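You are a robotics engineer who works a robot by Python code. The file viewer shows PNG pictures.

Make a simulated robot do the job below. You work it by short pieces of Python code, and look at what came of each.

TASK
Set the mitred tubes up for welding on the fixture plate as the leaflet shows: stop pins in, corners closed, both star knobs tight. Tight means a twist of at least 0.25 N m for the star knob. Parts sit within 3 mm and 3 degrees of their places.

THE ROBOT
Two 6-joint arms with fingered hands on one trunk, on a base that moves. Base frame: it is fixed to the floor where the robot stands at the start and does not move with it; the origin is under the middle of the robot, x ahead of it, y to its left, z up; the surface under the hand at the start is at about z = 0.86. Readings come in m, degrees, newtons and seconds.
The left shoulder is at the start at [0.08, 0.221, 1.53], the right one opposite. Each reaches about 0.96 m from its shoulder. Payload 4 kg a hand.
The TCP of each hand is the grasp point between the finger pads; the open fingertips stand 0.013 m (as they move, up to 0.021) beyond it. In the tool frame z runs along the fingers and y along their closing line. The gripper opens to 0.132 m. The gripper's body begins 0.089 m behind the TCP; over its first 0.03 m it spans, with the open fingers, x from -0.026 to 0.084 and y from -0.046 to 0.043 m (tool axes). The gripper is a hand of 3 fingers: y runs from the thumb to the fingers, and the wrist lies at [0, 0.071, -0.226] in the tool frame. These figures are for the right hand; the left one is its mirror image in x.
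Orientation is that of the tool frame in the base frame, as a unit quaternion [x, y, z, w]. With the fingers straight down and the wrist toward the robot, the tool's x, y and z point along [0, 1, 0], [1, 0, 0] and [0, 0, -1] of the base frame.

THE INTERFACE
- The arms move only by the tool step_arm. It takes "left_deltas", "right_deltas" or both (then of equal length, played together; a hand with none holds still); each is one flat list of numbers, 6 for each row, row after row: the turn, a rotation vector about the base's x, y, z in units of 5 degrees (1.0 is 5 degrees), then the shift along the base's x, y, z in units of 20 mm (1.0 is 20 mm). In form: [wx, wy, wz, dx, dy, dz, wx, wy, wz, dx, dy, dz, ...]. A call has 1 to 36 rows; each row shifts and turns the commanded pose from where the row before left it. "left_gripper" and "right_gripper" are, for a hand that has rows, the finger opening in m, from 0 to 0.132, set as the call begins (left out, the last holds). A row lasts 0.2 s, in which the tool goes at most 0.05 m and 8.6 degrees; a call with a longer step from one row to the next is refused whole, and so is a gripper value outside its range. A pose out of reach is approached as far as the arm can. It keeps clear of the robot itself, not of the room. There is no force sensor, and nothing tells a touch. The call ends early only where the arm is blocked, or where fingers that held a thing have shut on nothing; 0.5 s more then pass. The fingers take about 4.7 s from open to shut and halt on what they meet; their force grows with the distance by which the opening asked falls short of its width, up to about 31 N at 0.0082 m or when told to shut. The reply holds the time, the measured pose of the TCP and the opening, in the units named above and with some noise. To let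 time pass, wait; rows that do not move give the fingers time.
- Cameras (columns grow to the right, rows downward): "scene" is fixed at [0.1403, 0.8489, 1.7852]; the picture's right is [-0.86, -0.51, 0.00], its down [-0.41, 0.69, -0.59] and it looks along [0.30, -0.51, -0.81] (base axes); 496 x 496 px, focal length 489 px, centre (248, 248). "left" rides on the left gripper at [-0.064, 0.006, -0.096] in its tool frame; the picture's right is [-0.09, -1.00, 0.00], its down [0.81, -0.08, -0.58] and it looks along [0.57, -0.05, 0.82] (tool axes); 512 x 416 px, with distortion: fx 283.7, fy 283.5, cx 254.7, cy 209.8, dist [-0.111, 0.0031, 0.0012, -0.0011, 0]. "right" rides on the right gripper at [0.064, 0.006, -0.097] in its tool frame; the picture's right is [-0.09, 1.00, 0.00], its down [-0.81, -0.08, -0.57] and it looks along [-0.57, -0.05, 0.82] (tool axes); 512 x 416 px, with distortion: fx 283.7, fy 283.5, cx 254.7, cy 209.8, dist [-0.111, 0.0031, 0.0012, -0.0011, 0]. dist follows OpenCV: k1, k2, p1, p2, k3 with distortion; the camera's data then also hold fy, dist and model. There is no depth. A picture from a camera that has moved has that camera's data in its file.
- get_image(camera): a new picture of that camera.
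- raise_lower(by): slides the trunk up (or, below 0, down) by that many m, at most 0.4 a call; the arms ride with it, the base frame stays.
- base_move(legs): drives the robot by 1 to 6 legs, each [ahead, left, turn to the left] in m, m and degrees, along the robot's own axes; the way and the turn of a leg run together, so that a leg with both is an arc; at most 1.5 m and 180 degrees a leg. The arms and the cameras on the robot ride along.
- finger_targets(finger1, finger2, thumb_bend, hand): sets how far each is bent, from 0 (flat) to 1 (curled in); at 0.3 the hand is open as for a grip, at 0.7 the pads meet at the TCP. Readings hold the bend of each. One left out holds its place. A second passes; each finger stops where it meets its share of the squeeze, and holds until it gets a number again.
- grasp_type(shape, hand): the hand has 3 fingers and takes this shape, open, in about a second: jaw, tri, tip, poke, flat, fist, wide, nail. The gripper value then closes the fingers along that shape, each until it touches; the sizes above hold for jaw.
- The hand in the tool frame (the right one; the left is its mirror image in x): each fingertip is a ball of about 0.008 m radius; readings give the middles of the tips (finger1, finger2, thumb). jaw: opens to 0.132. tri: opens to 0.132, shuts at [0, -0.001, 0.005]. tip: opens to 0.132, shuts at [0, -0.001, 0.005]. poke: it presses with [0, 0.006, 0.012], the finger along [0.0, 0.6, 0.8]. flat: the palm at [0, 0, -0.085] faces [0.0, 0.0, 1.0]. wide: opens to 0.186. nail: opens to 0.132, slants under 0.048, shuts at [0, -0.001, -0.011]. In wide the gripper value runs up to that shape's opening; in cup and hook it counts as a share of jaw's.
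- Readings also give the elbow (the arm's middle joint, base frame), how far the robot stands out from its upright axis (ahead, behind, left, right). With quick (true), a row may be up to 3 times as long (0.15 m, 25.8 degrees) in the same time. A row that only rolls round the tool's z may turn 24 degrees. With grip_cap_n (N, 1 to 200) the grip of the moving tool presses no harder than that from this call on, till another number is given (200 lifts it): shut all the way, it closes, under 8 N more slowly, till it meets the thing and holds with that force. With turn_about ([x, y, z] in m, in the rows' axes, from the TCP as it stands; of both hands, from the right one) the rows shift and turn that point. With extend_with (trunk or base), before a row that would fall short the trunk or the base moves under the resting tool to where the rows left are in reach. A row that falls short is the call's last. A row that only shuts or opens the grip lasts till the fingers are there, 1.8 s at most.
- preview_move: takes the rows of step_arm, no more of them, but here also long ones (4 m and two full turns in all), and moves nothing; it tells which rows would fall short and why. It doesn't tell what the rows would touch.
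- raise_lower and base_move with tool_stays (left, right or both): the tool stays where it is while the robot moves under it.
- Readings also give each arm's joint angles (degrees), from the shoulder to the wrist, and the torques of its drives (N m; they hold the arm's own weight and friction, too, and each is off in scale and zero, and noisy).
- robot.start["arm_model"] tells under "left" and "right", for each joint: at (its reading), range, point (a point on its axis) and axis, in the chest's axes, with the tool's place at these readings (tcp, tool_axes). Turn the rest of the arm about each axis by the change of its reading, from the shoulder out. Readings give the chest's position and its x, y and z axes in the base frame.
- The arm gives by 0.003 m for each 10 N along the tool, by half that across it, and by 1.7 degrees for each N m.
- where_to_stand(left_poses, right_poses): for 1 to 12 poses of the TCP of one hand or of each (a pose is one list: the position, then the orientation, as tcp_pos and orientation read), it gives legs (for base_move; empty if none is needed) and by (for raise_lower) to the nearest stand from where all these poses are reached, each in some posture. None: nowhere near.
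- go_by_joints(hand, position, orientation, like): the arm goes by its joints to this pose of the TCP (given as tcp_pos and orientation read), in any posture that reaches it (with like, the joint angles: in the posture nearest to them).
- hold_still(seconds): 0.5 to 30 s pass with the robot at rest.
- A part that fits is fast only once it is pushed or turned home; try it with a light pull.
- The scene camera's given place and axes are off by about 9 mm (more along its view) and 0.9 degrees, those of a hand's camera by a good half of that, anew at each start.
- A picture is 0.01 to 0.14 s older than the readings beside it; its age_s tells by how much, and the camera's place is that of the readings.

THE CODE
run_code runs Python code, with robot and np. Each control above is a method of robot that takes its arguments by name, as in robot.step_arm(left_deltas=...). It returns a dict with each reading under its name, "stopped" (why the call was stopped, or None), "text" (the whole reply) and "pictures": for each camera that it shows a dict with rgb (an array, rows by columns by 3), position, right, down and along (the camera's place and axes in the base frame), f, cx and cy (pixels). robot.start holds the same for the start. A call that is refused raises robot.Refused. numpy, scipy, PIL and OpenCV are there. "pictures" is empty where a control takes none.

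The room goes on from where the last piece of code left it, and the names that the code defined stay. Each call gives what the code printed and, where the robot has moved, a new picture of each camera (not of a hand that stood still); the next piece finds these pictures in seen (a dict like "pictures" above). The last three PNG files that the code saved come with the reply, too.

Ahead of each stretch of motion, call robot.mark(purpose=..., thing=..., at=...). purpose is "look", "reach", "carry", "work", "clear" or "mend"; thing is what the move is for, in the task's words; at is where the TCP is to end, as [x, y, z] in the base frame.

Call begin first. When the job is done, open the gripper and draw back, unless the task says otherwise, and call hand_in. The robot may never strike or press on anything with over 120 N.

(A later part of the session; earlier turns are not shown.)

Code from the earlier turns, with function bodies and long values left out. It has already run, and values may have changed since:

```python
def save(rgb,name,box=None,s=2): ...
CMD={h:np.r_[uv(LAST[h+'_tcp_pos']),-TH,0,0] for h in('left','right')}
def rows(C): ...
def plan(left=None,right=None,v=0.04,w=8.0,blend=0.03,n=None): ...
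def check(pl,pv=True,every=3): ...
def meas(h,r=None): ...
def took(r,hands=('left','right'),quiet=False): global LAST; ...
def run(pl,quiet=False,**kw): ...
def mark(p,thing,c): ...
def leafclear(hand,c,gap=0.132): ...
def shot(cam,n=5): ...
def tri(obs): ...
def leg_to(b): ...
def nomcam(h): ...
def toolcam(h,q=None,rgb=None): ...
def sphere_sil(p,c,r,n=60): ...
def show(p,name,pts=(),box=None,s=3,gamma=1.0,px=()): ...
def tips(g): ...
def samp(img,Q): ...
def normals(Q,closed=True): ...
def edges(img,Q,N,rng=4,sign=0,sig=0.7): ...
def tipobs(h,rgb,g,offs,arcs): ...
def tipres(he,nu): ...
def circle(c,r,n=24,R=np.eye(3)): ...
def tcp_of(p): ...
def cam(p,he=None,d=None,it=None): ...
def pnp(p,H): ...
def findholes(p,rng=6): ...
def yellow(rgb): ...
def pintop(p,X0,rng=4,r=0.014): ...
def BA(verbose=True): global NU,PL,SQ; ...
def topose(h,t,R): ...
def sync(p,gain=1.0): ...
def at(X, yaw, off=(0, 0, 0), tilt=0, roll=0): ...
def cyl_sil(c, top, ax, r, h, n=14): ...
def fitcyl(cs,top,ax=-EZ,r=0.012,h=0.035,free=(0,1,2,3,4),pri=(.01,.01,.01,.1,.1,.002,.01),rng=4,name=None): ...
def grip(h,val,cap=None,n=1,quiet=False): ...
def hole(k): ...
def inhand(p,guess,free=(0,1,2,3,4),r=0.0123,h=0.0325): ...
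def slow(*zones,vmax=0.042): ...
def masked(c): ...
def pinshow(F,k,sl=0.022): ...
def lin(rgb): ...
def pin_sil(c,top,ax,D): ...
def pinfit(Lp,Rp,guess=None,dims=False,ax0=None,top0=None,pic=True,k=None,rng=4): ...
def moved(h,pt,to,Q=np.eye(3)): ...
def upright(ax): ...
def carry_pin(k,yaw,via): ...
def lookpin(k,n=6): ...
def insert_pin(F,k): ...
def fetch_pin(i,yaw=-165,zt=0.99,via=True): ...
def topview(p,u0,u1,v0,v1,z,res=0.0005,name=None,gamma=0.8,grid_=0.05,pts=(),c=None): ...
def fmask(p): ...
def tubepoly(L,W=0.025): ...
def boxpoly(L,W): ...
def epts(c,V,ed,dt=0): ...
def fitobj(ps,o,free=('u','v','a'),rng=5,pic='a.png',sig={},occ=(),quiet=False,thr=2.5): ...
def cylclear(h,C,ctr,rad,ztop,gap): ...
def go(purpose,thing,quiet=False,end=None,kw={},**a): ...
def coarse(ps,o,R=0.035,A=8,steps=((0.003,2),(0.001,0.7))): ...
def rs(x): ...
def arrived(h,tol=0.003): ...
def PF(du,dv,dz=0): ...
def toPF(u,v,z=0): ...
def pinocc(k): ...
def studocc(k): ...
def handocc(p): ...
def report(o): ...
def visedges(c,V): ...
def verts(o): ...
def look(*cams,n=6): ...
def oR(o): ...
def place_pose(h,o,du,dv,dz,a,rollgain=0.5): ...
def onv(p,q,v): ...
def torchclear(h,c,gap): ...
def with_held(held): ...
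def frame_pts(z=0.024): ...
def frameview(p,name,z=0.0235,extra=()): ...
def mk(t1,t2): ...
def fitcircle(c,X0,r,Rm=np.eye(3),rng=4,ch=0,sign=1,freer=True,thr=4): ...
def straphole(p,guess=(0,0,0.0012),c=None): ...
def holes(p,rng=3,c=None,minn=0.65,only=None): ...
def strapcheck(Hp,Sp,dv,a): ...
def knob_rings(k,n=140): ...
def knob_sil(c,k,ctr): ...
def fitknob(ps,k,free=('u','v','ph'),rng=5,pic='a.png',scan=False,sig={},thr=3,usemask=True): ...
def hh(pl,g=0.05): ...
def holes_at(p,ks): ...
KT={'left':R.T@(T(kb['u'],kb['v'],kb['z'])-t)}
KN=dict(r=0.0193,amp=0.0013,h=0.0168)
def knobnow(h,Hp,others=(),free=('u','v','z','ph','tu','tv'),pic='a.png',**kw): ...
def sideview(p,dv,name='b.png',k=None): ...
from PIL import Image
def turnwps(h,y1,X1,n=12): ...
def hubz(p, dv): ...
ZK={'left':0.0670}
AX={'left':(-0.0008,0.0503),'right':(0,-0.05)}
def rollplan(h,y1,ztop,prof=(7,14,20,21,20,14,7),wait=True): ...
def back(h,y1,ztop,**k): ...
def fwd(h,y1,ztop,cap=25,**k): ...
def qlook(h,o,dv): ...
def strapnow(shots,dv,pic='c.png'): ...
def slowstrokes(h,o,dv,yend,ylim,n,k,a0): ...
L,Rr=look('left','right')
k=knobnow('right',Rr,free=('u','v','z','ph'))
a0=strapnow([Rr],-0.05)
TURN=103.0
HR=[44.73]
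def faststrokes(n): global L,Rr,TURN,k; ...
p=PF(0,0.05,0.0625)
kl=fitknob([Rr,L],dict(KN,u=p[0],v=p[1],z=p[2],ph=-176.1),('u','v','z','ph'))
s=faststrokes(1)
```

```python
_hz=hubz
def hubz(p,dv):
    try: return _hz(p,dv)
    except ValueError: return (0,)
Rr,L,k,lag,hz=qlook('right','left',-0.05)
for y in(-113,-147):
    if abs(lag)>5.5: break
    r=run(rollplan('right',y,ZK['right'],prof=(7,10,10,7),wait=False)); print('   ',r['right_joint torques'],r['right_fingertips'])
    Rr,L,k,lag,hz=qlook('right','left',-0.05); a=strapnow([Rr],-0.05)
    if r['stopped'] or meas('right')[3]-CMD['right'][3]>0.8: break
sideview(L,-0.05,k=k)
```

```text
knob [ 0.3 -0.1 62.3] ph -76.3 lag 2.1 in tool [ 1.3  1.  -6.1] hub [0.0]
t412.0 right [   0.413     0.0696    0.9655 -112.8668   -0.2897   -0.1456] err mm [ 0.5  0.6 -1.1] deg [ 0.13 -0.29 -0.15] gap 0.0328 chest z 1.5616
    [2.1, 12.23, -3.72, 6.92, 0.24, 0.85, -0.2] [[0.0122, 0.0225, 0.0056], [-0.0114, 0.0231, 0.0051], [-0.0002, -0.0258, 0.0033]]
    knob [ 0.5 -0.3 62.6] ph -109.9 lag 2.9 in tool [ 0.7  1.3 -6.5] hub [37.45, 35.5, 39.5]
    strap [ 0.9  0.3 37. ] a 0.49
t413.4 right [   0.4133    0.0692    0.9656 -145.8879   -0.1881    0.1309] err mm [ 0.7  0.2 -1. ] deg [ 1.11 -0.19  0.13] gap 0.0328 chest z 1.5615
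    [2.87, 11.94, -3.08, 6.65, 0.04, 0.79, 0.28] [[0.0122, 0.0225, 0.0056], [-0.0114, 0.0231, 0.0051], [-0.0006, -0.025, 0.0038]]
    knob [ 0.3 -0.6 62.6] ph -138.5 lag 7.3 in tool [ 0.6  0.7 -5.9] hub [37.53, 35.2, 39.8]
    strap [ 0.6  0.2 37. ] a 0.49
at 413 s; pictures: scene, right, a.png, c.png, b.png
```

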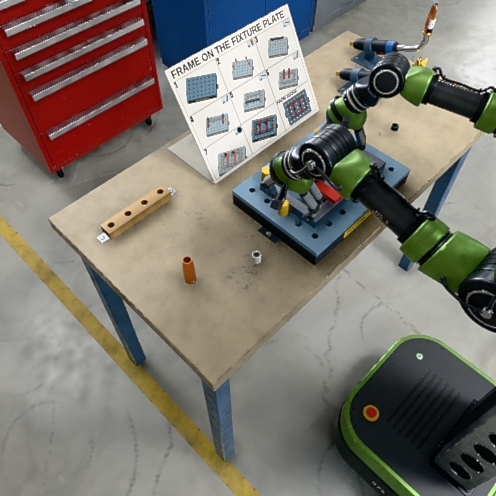

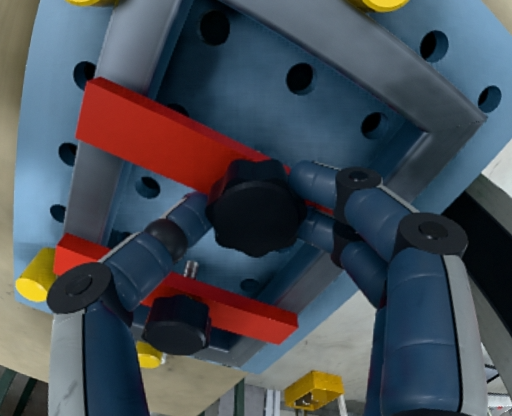

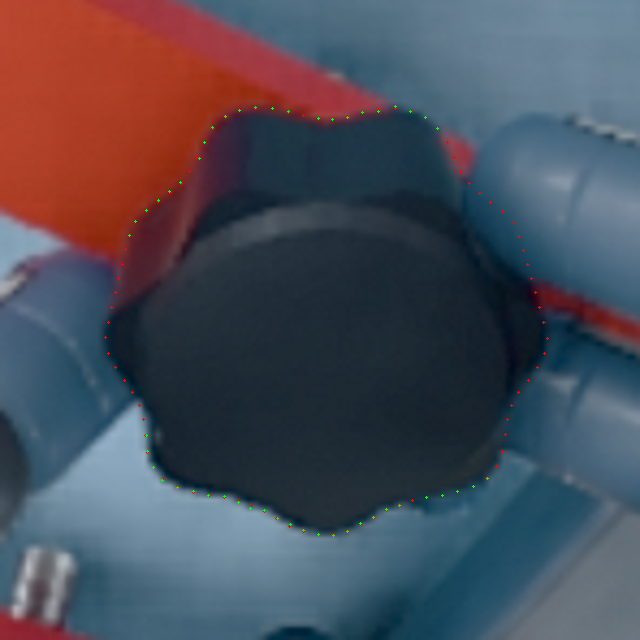

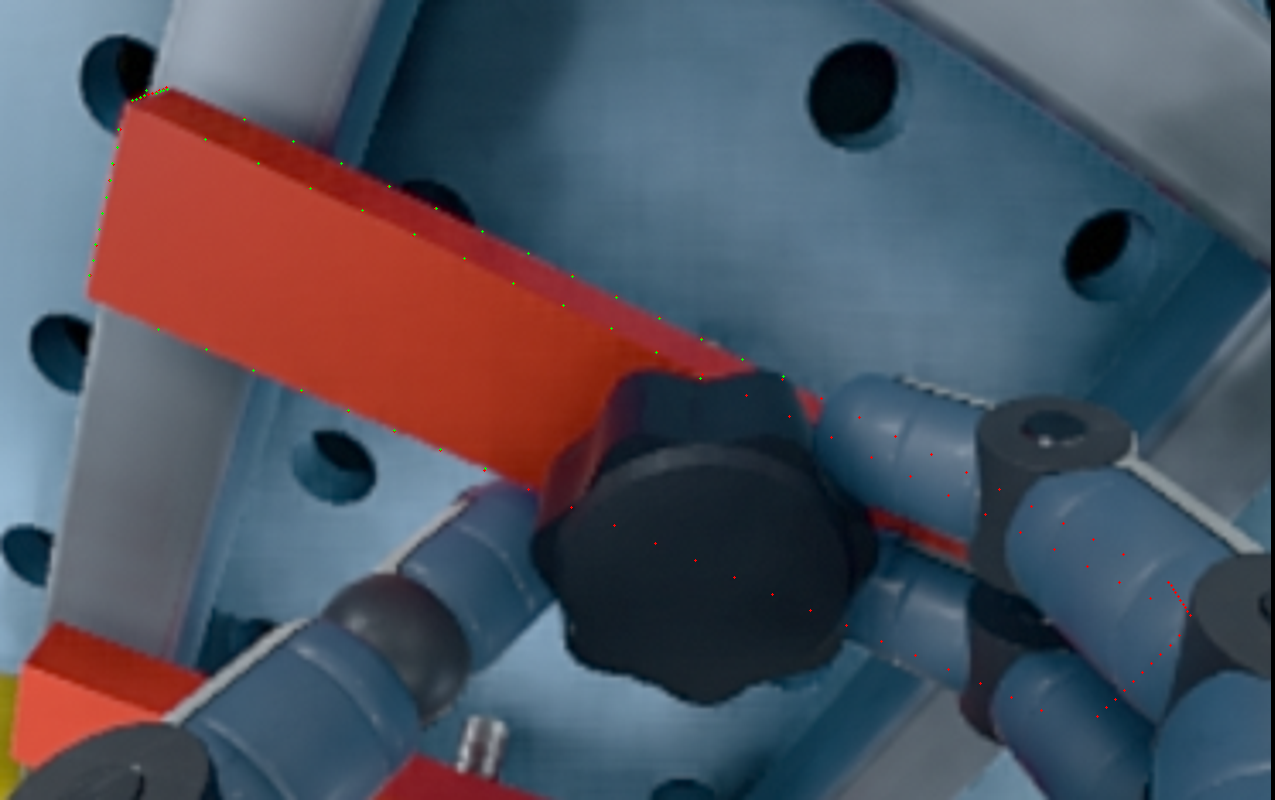

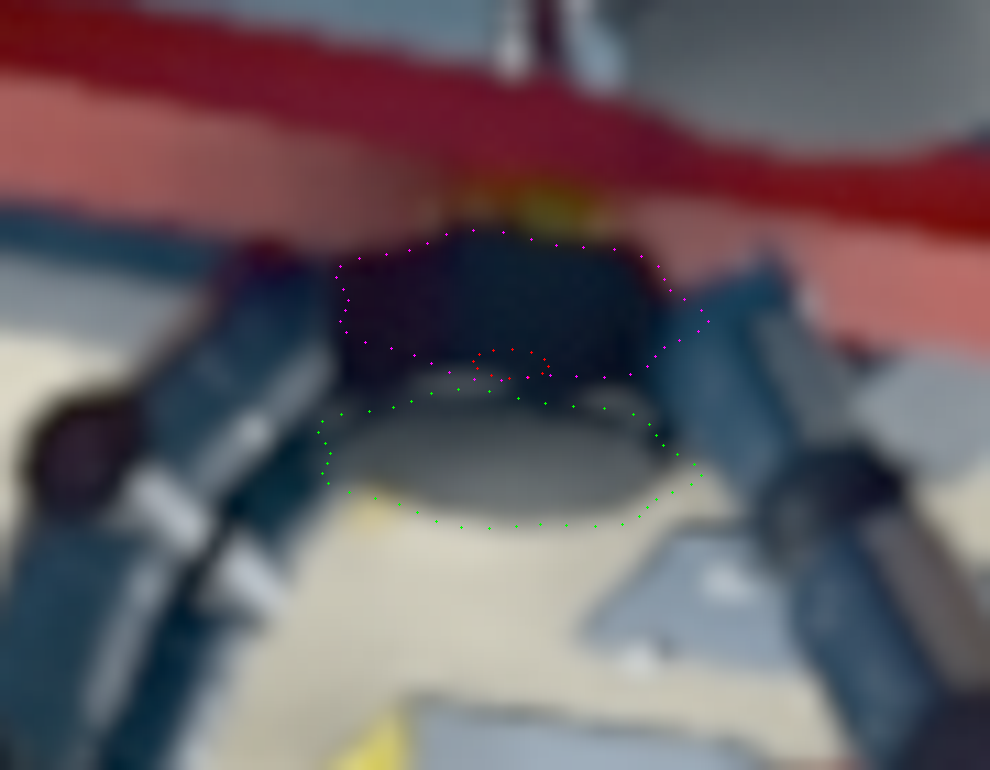

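```python
c=CMD['right']
wr=[[c[0],c[1],1.03,-146,0,0],[0.33,-0.05,1.10,-146,0,0]]
wl=[[0.33,0.33,1.10,-155,0,0]]
pl=plan(left=wl,right=wr,v=0.028,blend=0.025); check(pl)
tc=min(torchclear('right',x,0.06) for x in pl['right']); print(tc,hh(pl),cylclear('right',pl['right'],PF(0,-0.05,0),0.021,0.975,0.06)); assert tc>0.05
mark('clear','right star knob',wr[-1])
grip('right',0.06)
Rr,L,k,lag,hz=qlook('right','left',-0.05); kRfinal=k
r=go(None,'right star knob',left=wl,right=wr,v=0.028,blend=0.025)
L,Rr,S=look('left','right','scene',n=8)
save(L['rgb'],'a.png'); save(Rr['rgb'],'b.png'); save(S['rgb'],'c.png')
```

```text
left 10 rows; margins [11, 12, 13, 14, 15, 16, 16, 14, 13, 12, 11] end q [  -5.   -3.    0.  123.  -19.  -85. -154.]
right 10 rows; margins [8, 8, 8, 8, 9, 10, 12, 13, 15, 13, 12] end q [ -4.  -2.   0. 123.  19. -85. 154.]
every row is in reach
left fingertips at the last pose, as now bent (base frame): [[0.36, 0.247, 1.095], [0.365, 0.223, 1.095], [0.438, 0.25, 1.096]]
right fingertips at the last pose, as now bent (base frame): [[0.291, -0.146, 1.095], [0.282, -0.124, 1.095], [0.332, -0.118, 1.096]]
0.20283239655950092 0.16314533801030134 0.009
t414.6 right [   0.4125    0.0695    0.9671 -147.2866   -0.12      0.2264] err mm [-0.1  0.6  0.5] deg [-0.29 -0.12  0.23] gap 0.0594 chest z 1.5624
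[[0.013, 0.0382, 0.0051], [-0.0121, 0.0369, 0.0053], [0.0003, -0.0395, 0.0037]] [0.52, 0.52, 0.52] [1.01, 10.46, -3.19, 6.25, 0.45, 0.71, -0.24]
    knob [ 0.3 -0.6 62.6] ph -137.7 lag 9.5 in tool [ 1.2  0.3 -4.9] hub [37.45, 35.5, 39.3]
left 10 rows; margins [11, 12, 13, 14, 15, 16, 16, 14, 13, 12, 11] end q [  -5.   -3.    0.  123.  -19.  -84. -154.]
right 10 rows; margins [8, 8, 8, 8, 9, 10, 12, 13, 15, 13, 12] end q [ -4.  -2.   0. 123.  19. -84. 154.]
t417.1 left [   0.3306    0.3302    1.1014 -155.29     -0.1194    0.3958] err mm [0.6 0.2 1.4] deg [-0.29 -0.12  0.4 ] gap 0.0599 chest z 1.5622
t417.1 right [   0.3302   -0.0511    1.0996 -146.0473   -0.0284    0.1596] err mm [ 0.2 -1.1 -0.4] deg [-0.05 -0.03  0.16] gap 0.0597 chest z 1.5622
left 8 holes; pnp corr mrad/mm [-0.9 -3.1  0.1 -1.5  0.  -1.4] rms 0.13
right 10 holes; pnp corr mrad/mm [-0.5 -1.1  0.4 -0.5  0.   0.5] rms 0.07
scene 7 holes; pnp corr mrad/mm [ 0.2 -0.2  0.5 -0.5 -0.5 -0.1] rms 0.06
at 417 s; pictures: scene, right, left, a.png, b.png, c.png
```

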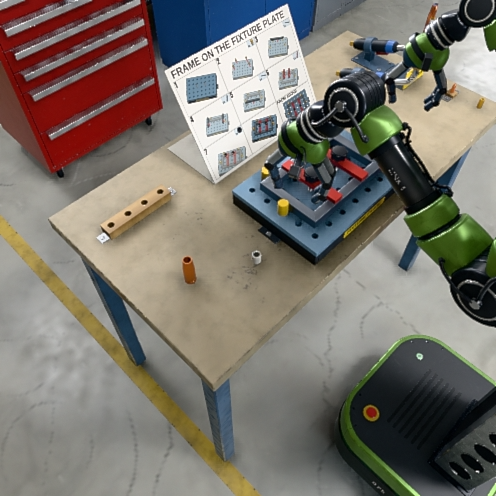

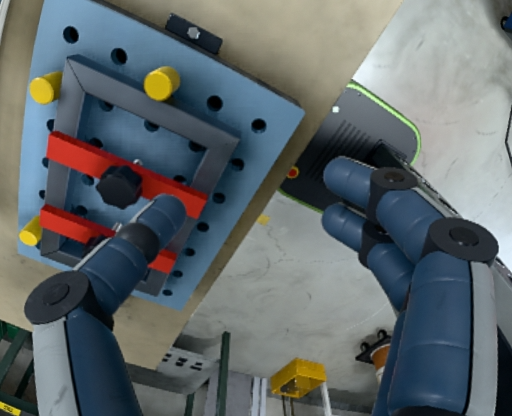

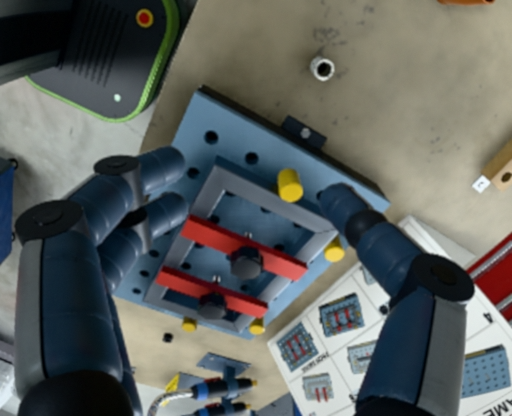

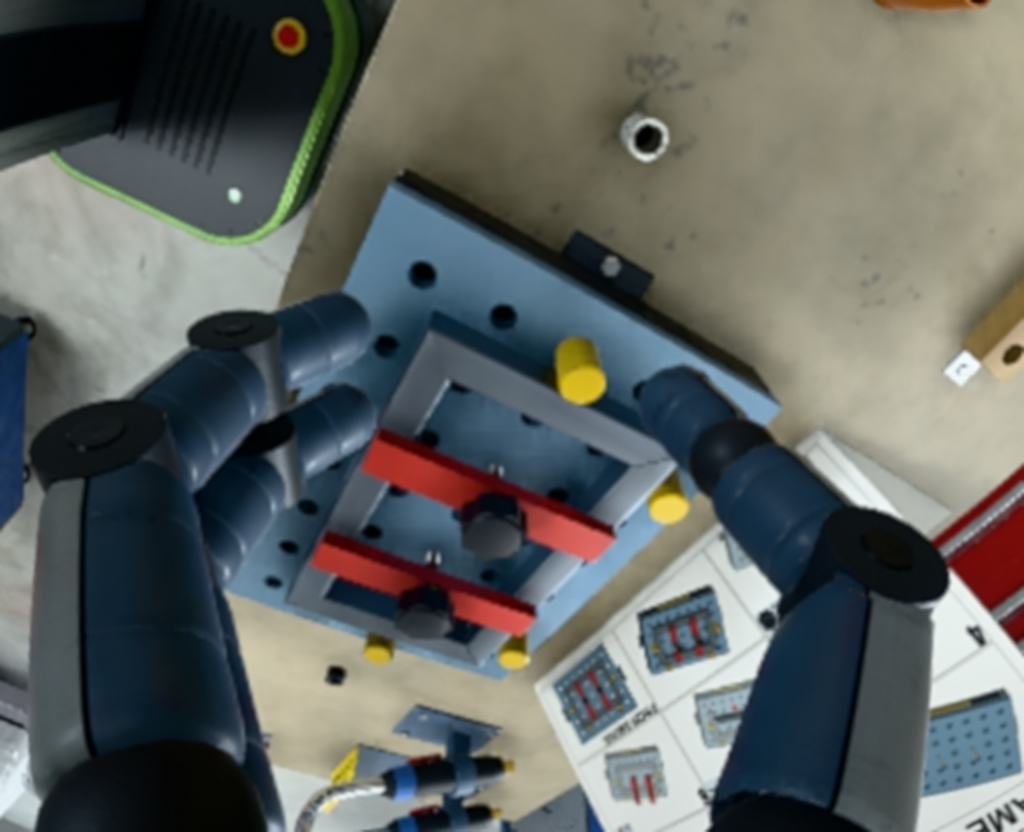

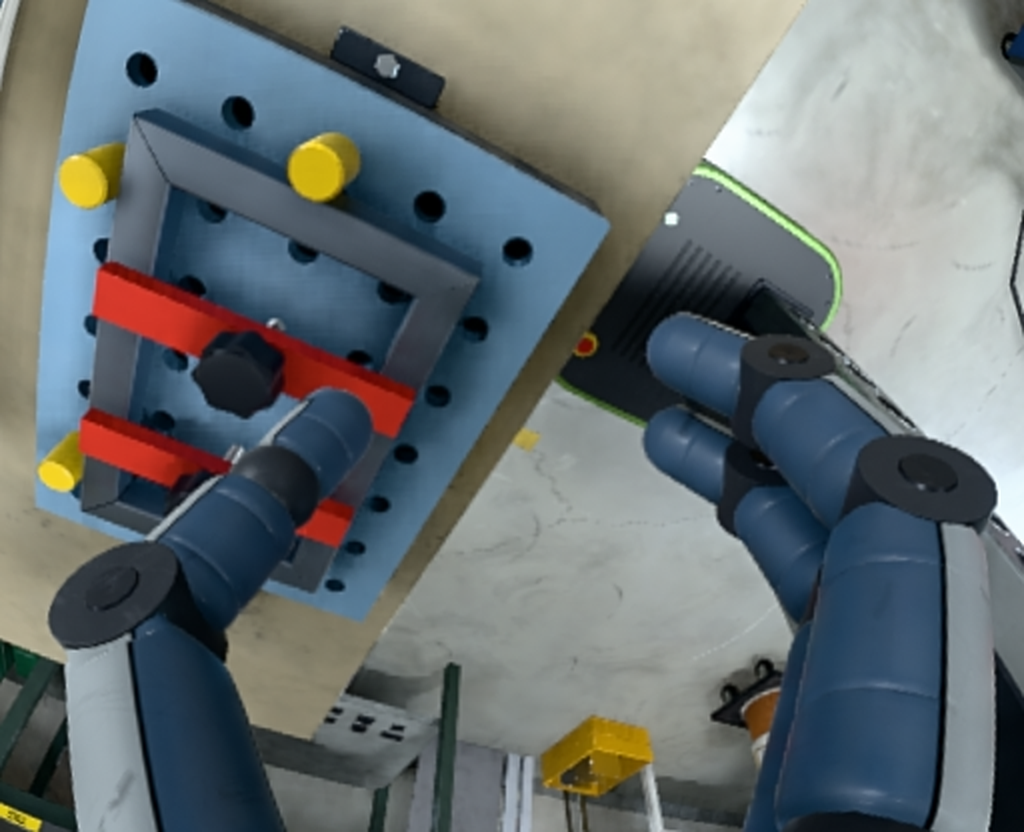

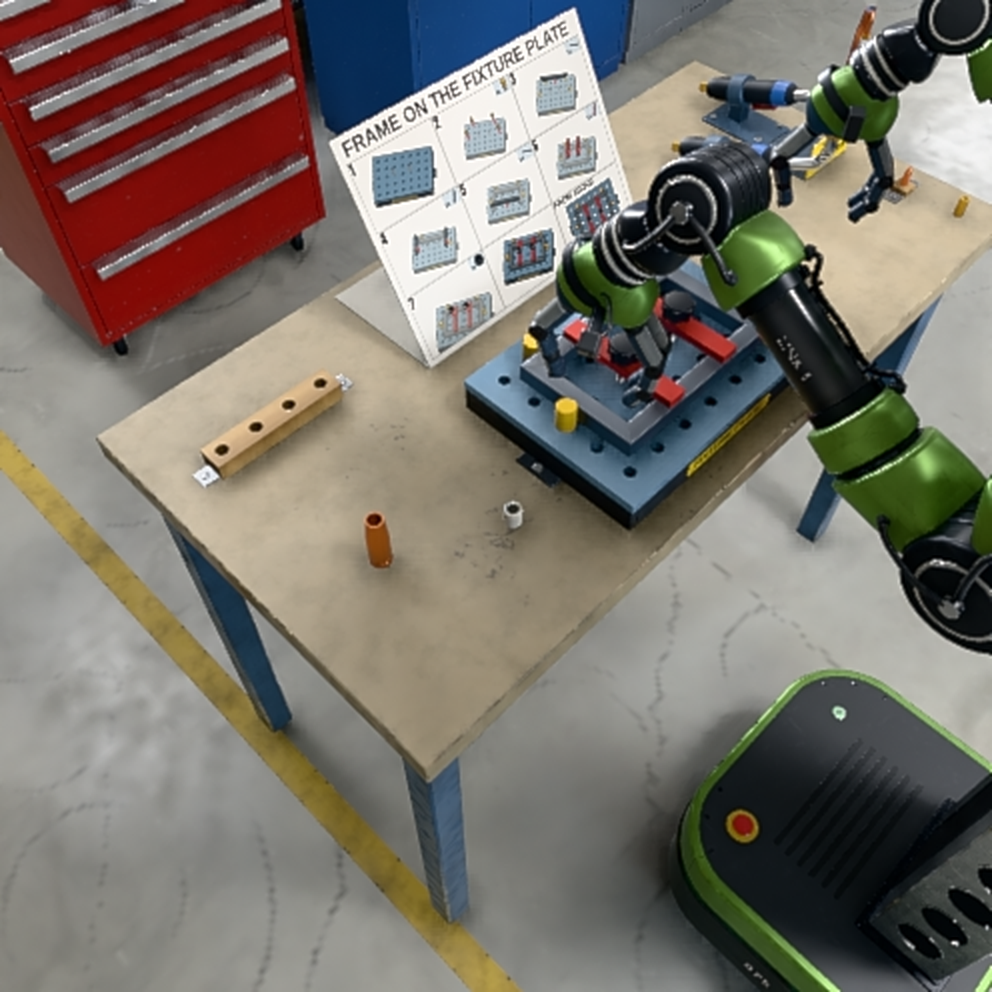

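```python
frameview(L,'/tmp/l.bmp'); frameview(Rr,'/tmp/r.bmp')
Image.open('/tmp/l.bmp').save('a.png'); Image.open('/tmp/r.bmp').save('b.png')
strapnow([L],0.05,pic=None); strapnow([Rr,L],-0.05,pic=None)
for dv,ph,ps in((0.05,-176.1,[L]),(-0.05,-137.7,[Rr,L])):
    p=PF(0,dv,0.0622); kk=fitknob(ps,dict(KN,u=p[0],v=p[1],z=p[2],ph=ph),('u','v','z','ph'),pic=None); print(np.round((toPF(kk['u'],kk['v'],kk['z'])-[0,dv,0])*1000,1))
s0=np.asarray(robot.start['pictures']['scene']['rgb'])
save(np.hstack([s0[:400],np.asarray(S['rgb'])[:400]]),'c.png',s=1.7)
```

```text
strap [-0.7  0.4 37. ] a 0.23
    strap [-0.3  0.1 37. ] a 0.4
{'u': (0.4132, 0.0005), 'v': (0.166, 0.001), 'z': (0.9678, 0.0011), 'ph': (-174.1947, 1.1492)} med 0.2 [63]
[ 0.9 -2.6 58.7]
{'u': (0.4128, 0.0001), 'v': (0.0684, 0.0001), 'z': (0.9712, 0.0001), 'ph': (-137.9522, 0.5417)} med 0.17 [87, 70]
[-0.2 -0.2 62.1]
at 417 s; pictures: a.png, b.png, c.png
```

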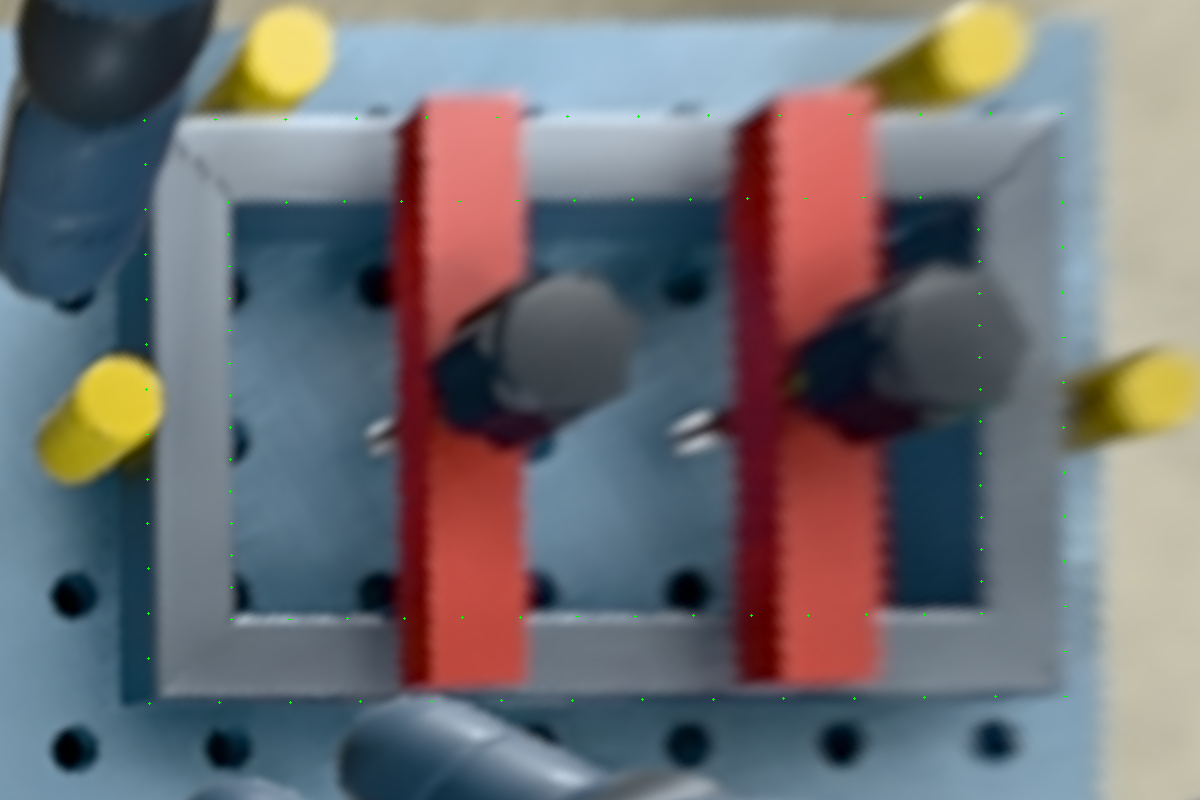

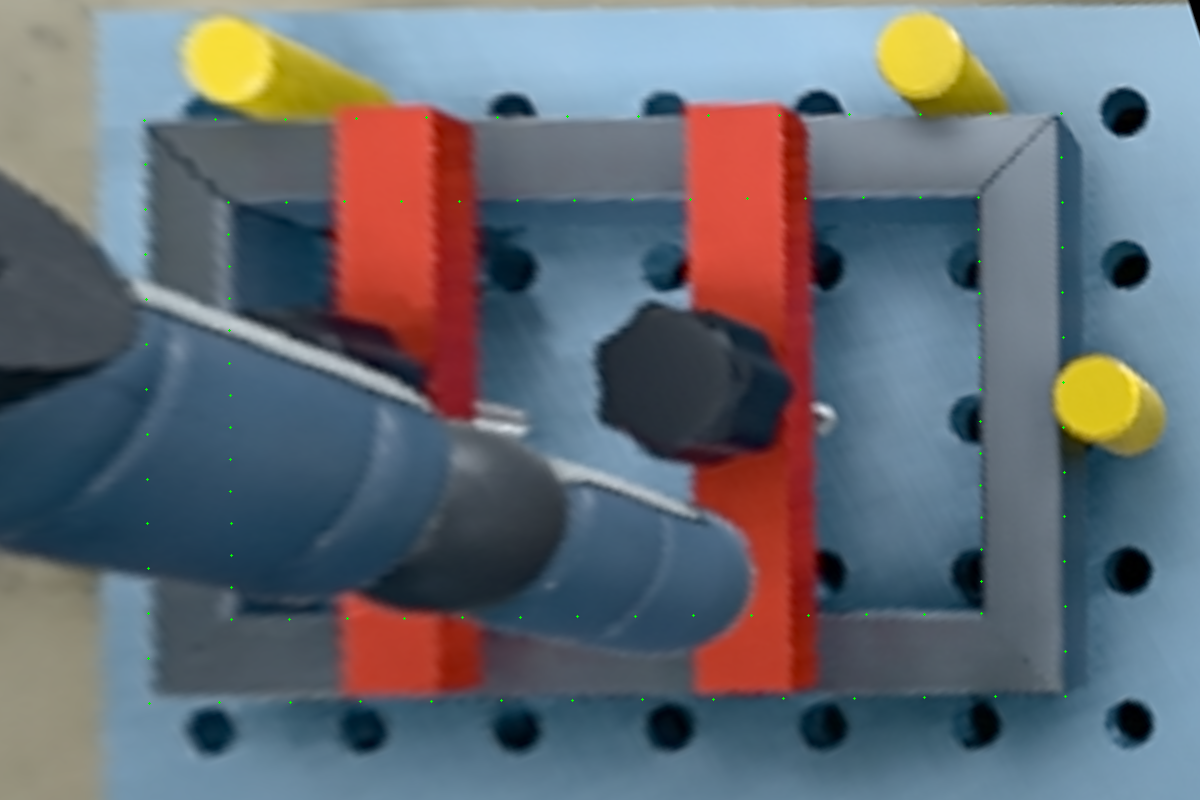

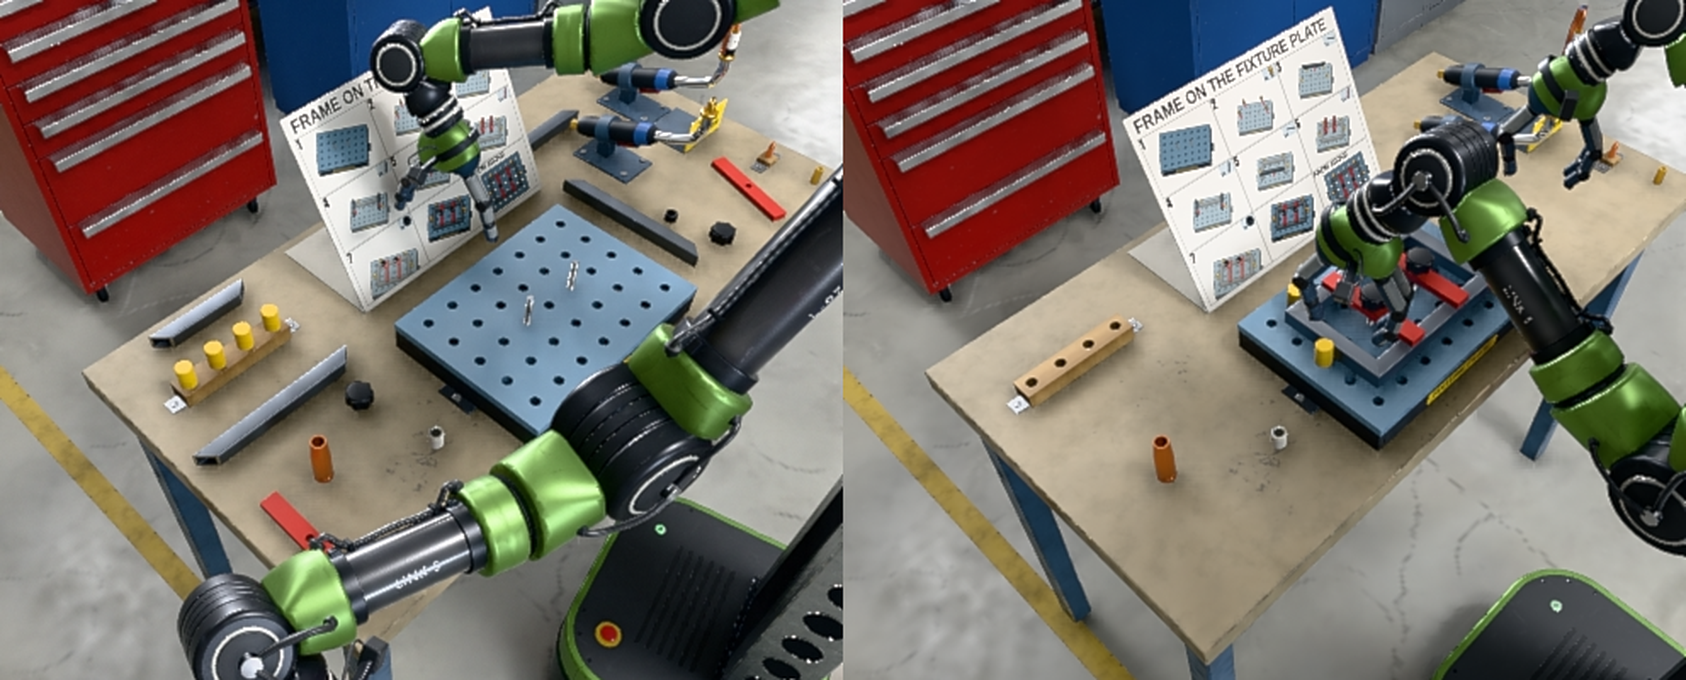

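Request:
hand_in()

```text
Handed in.
```

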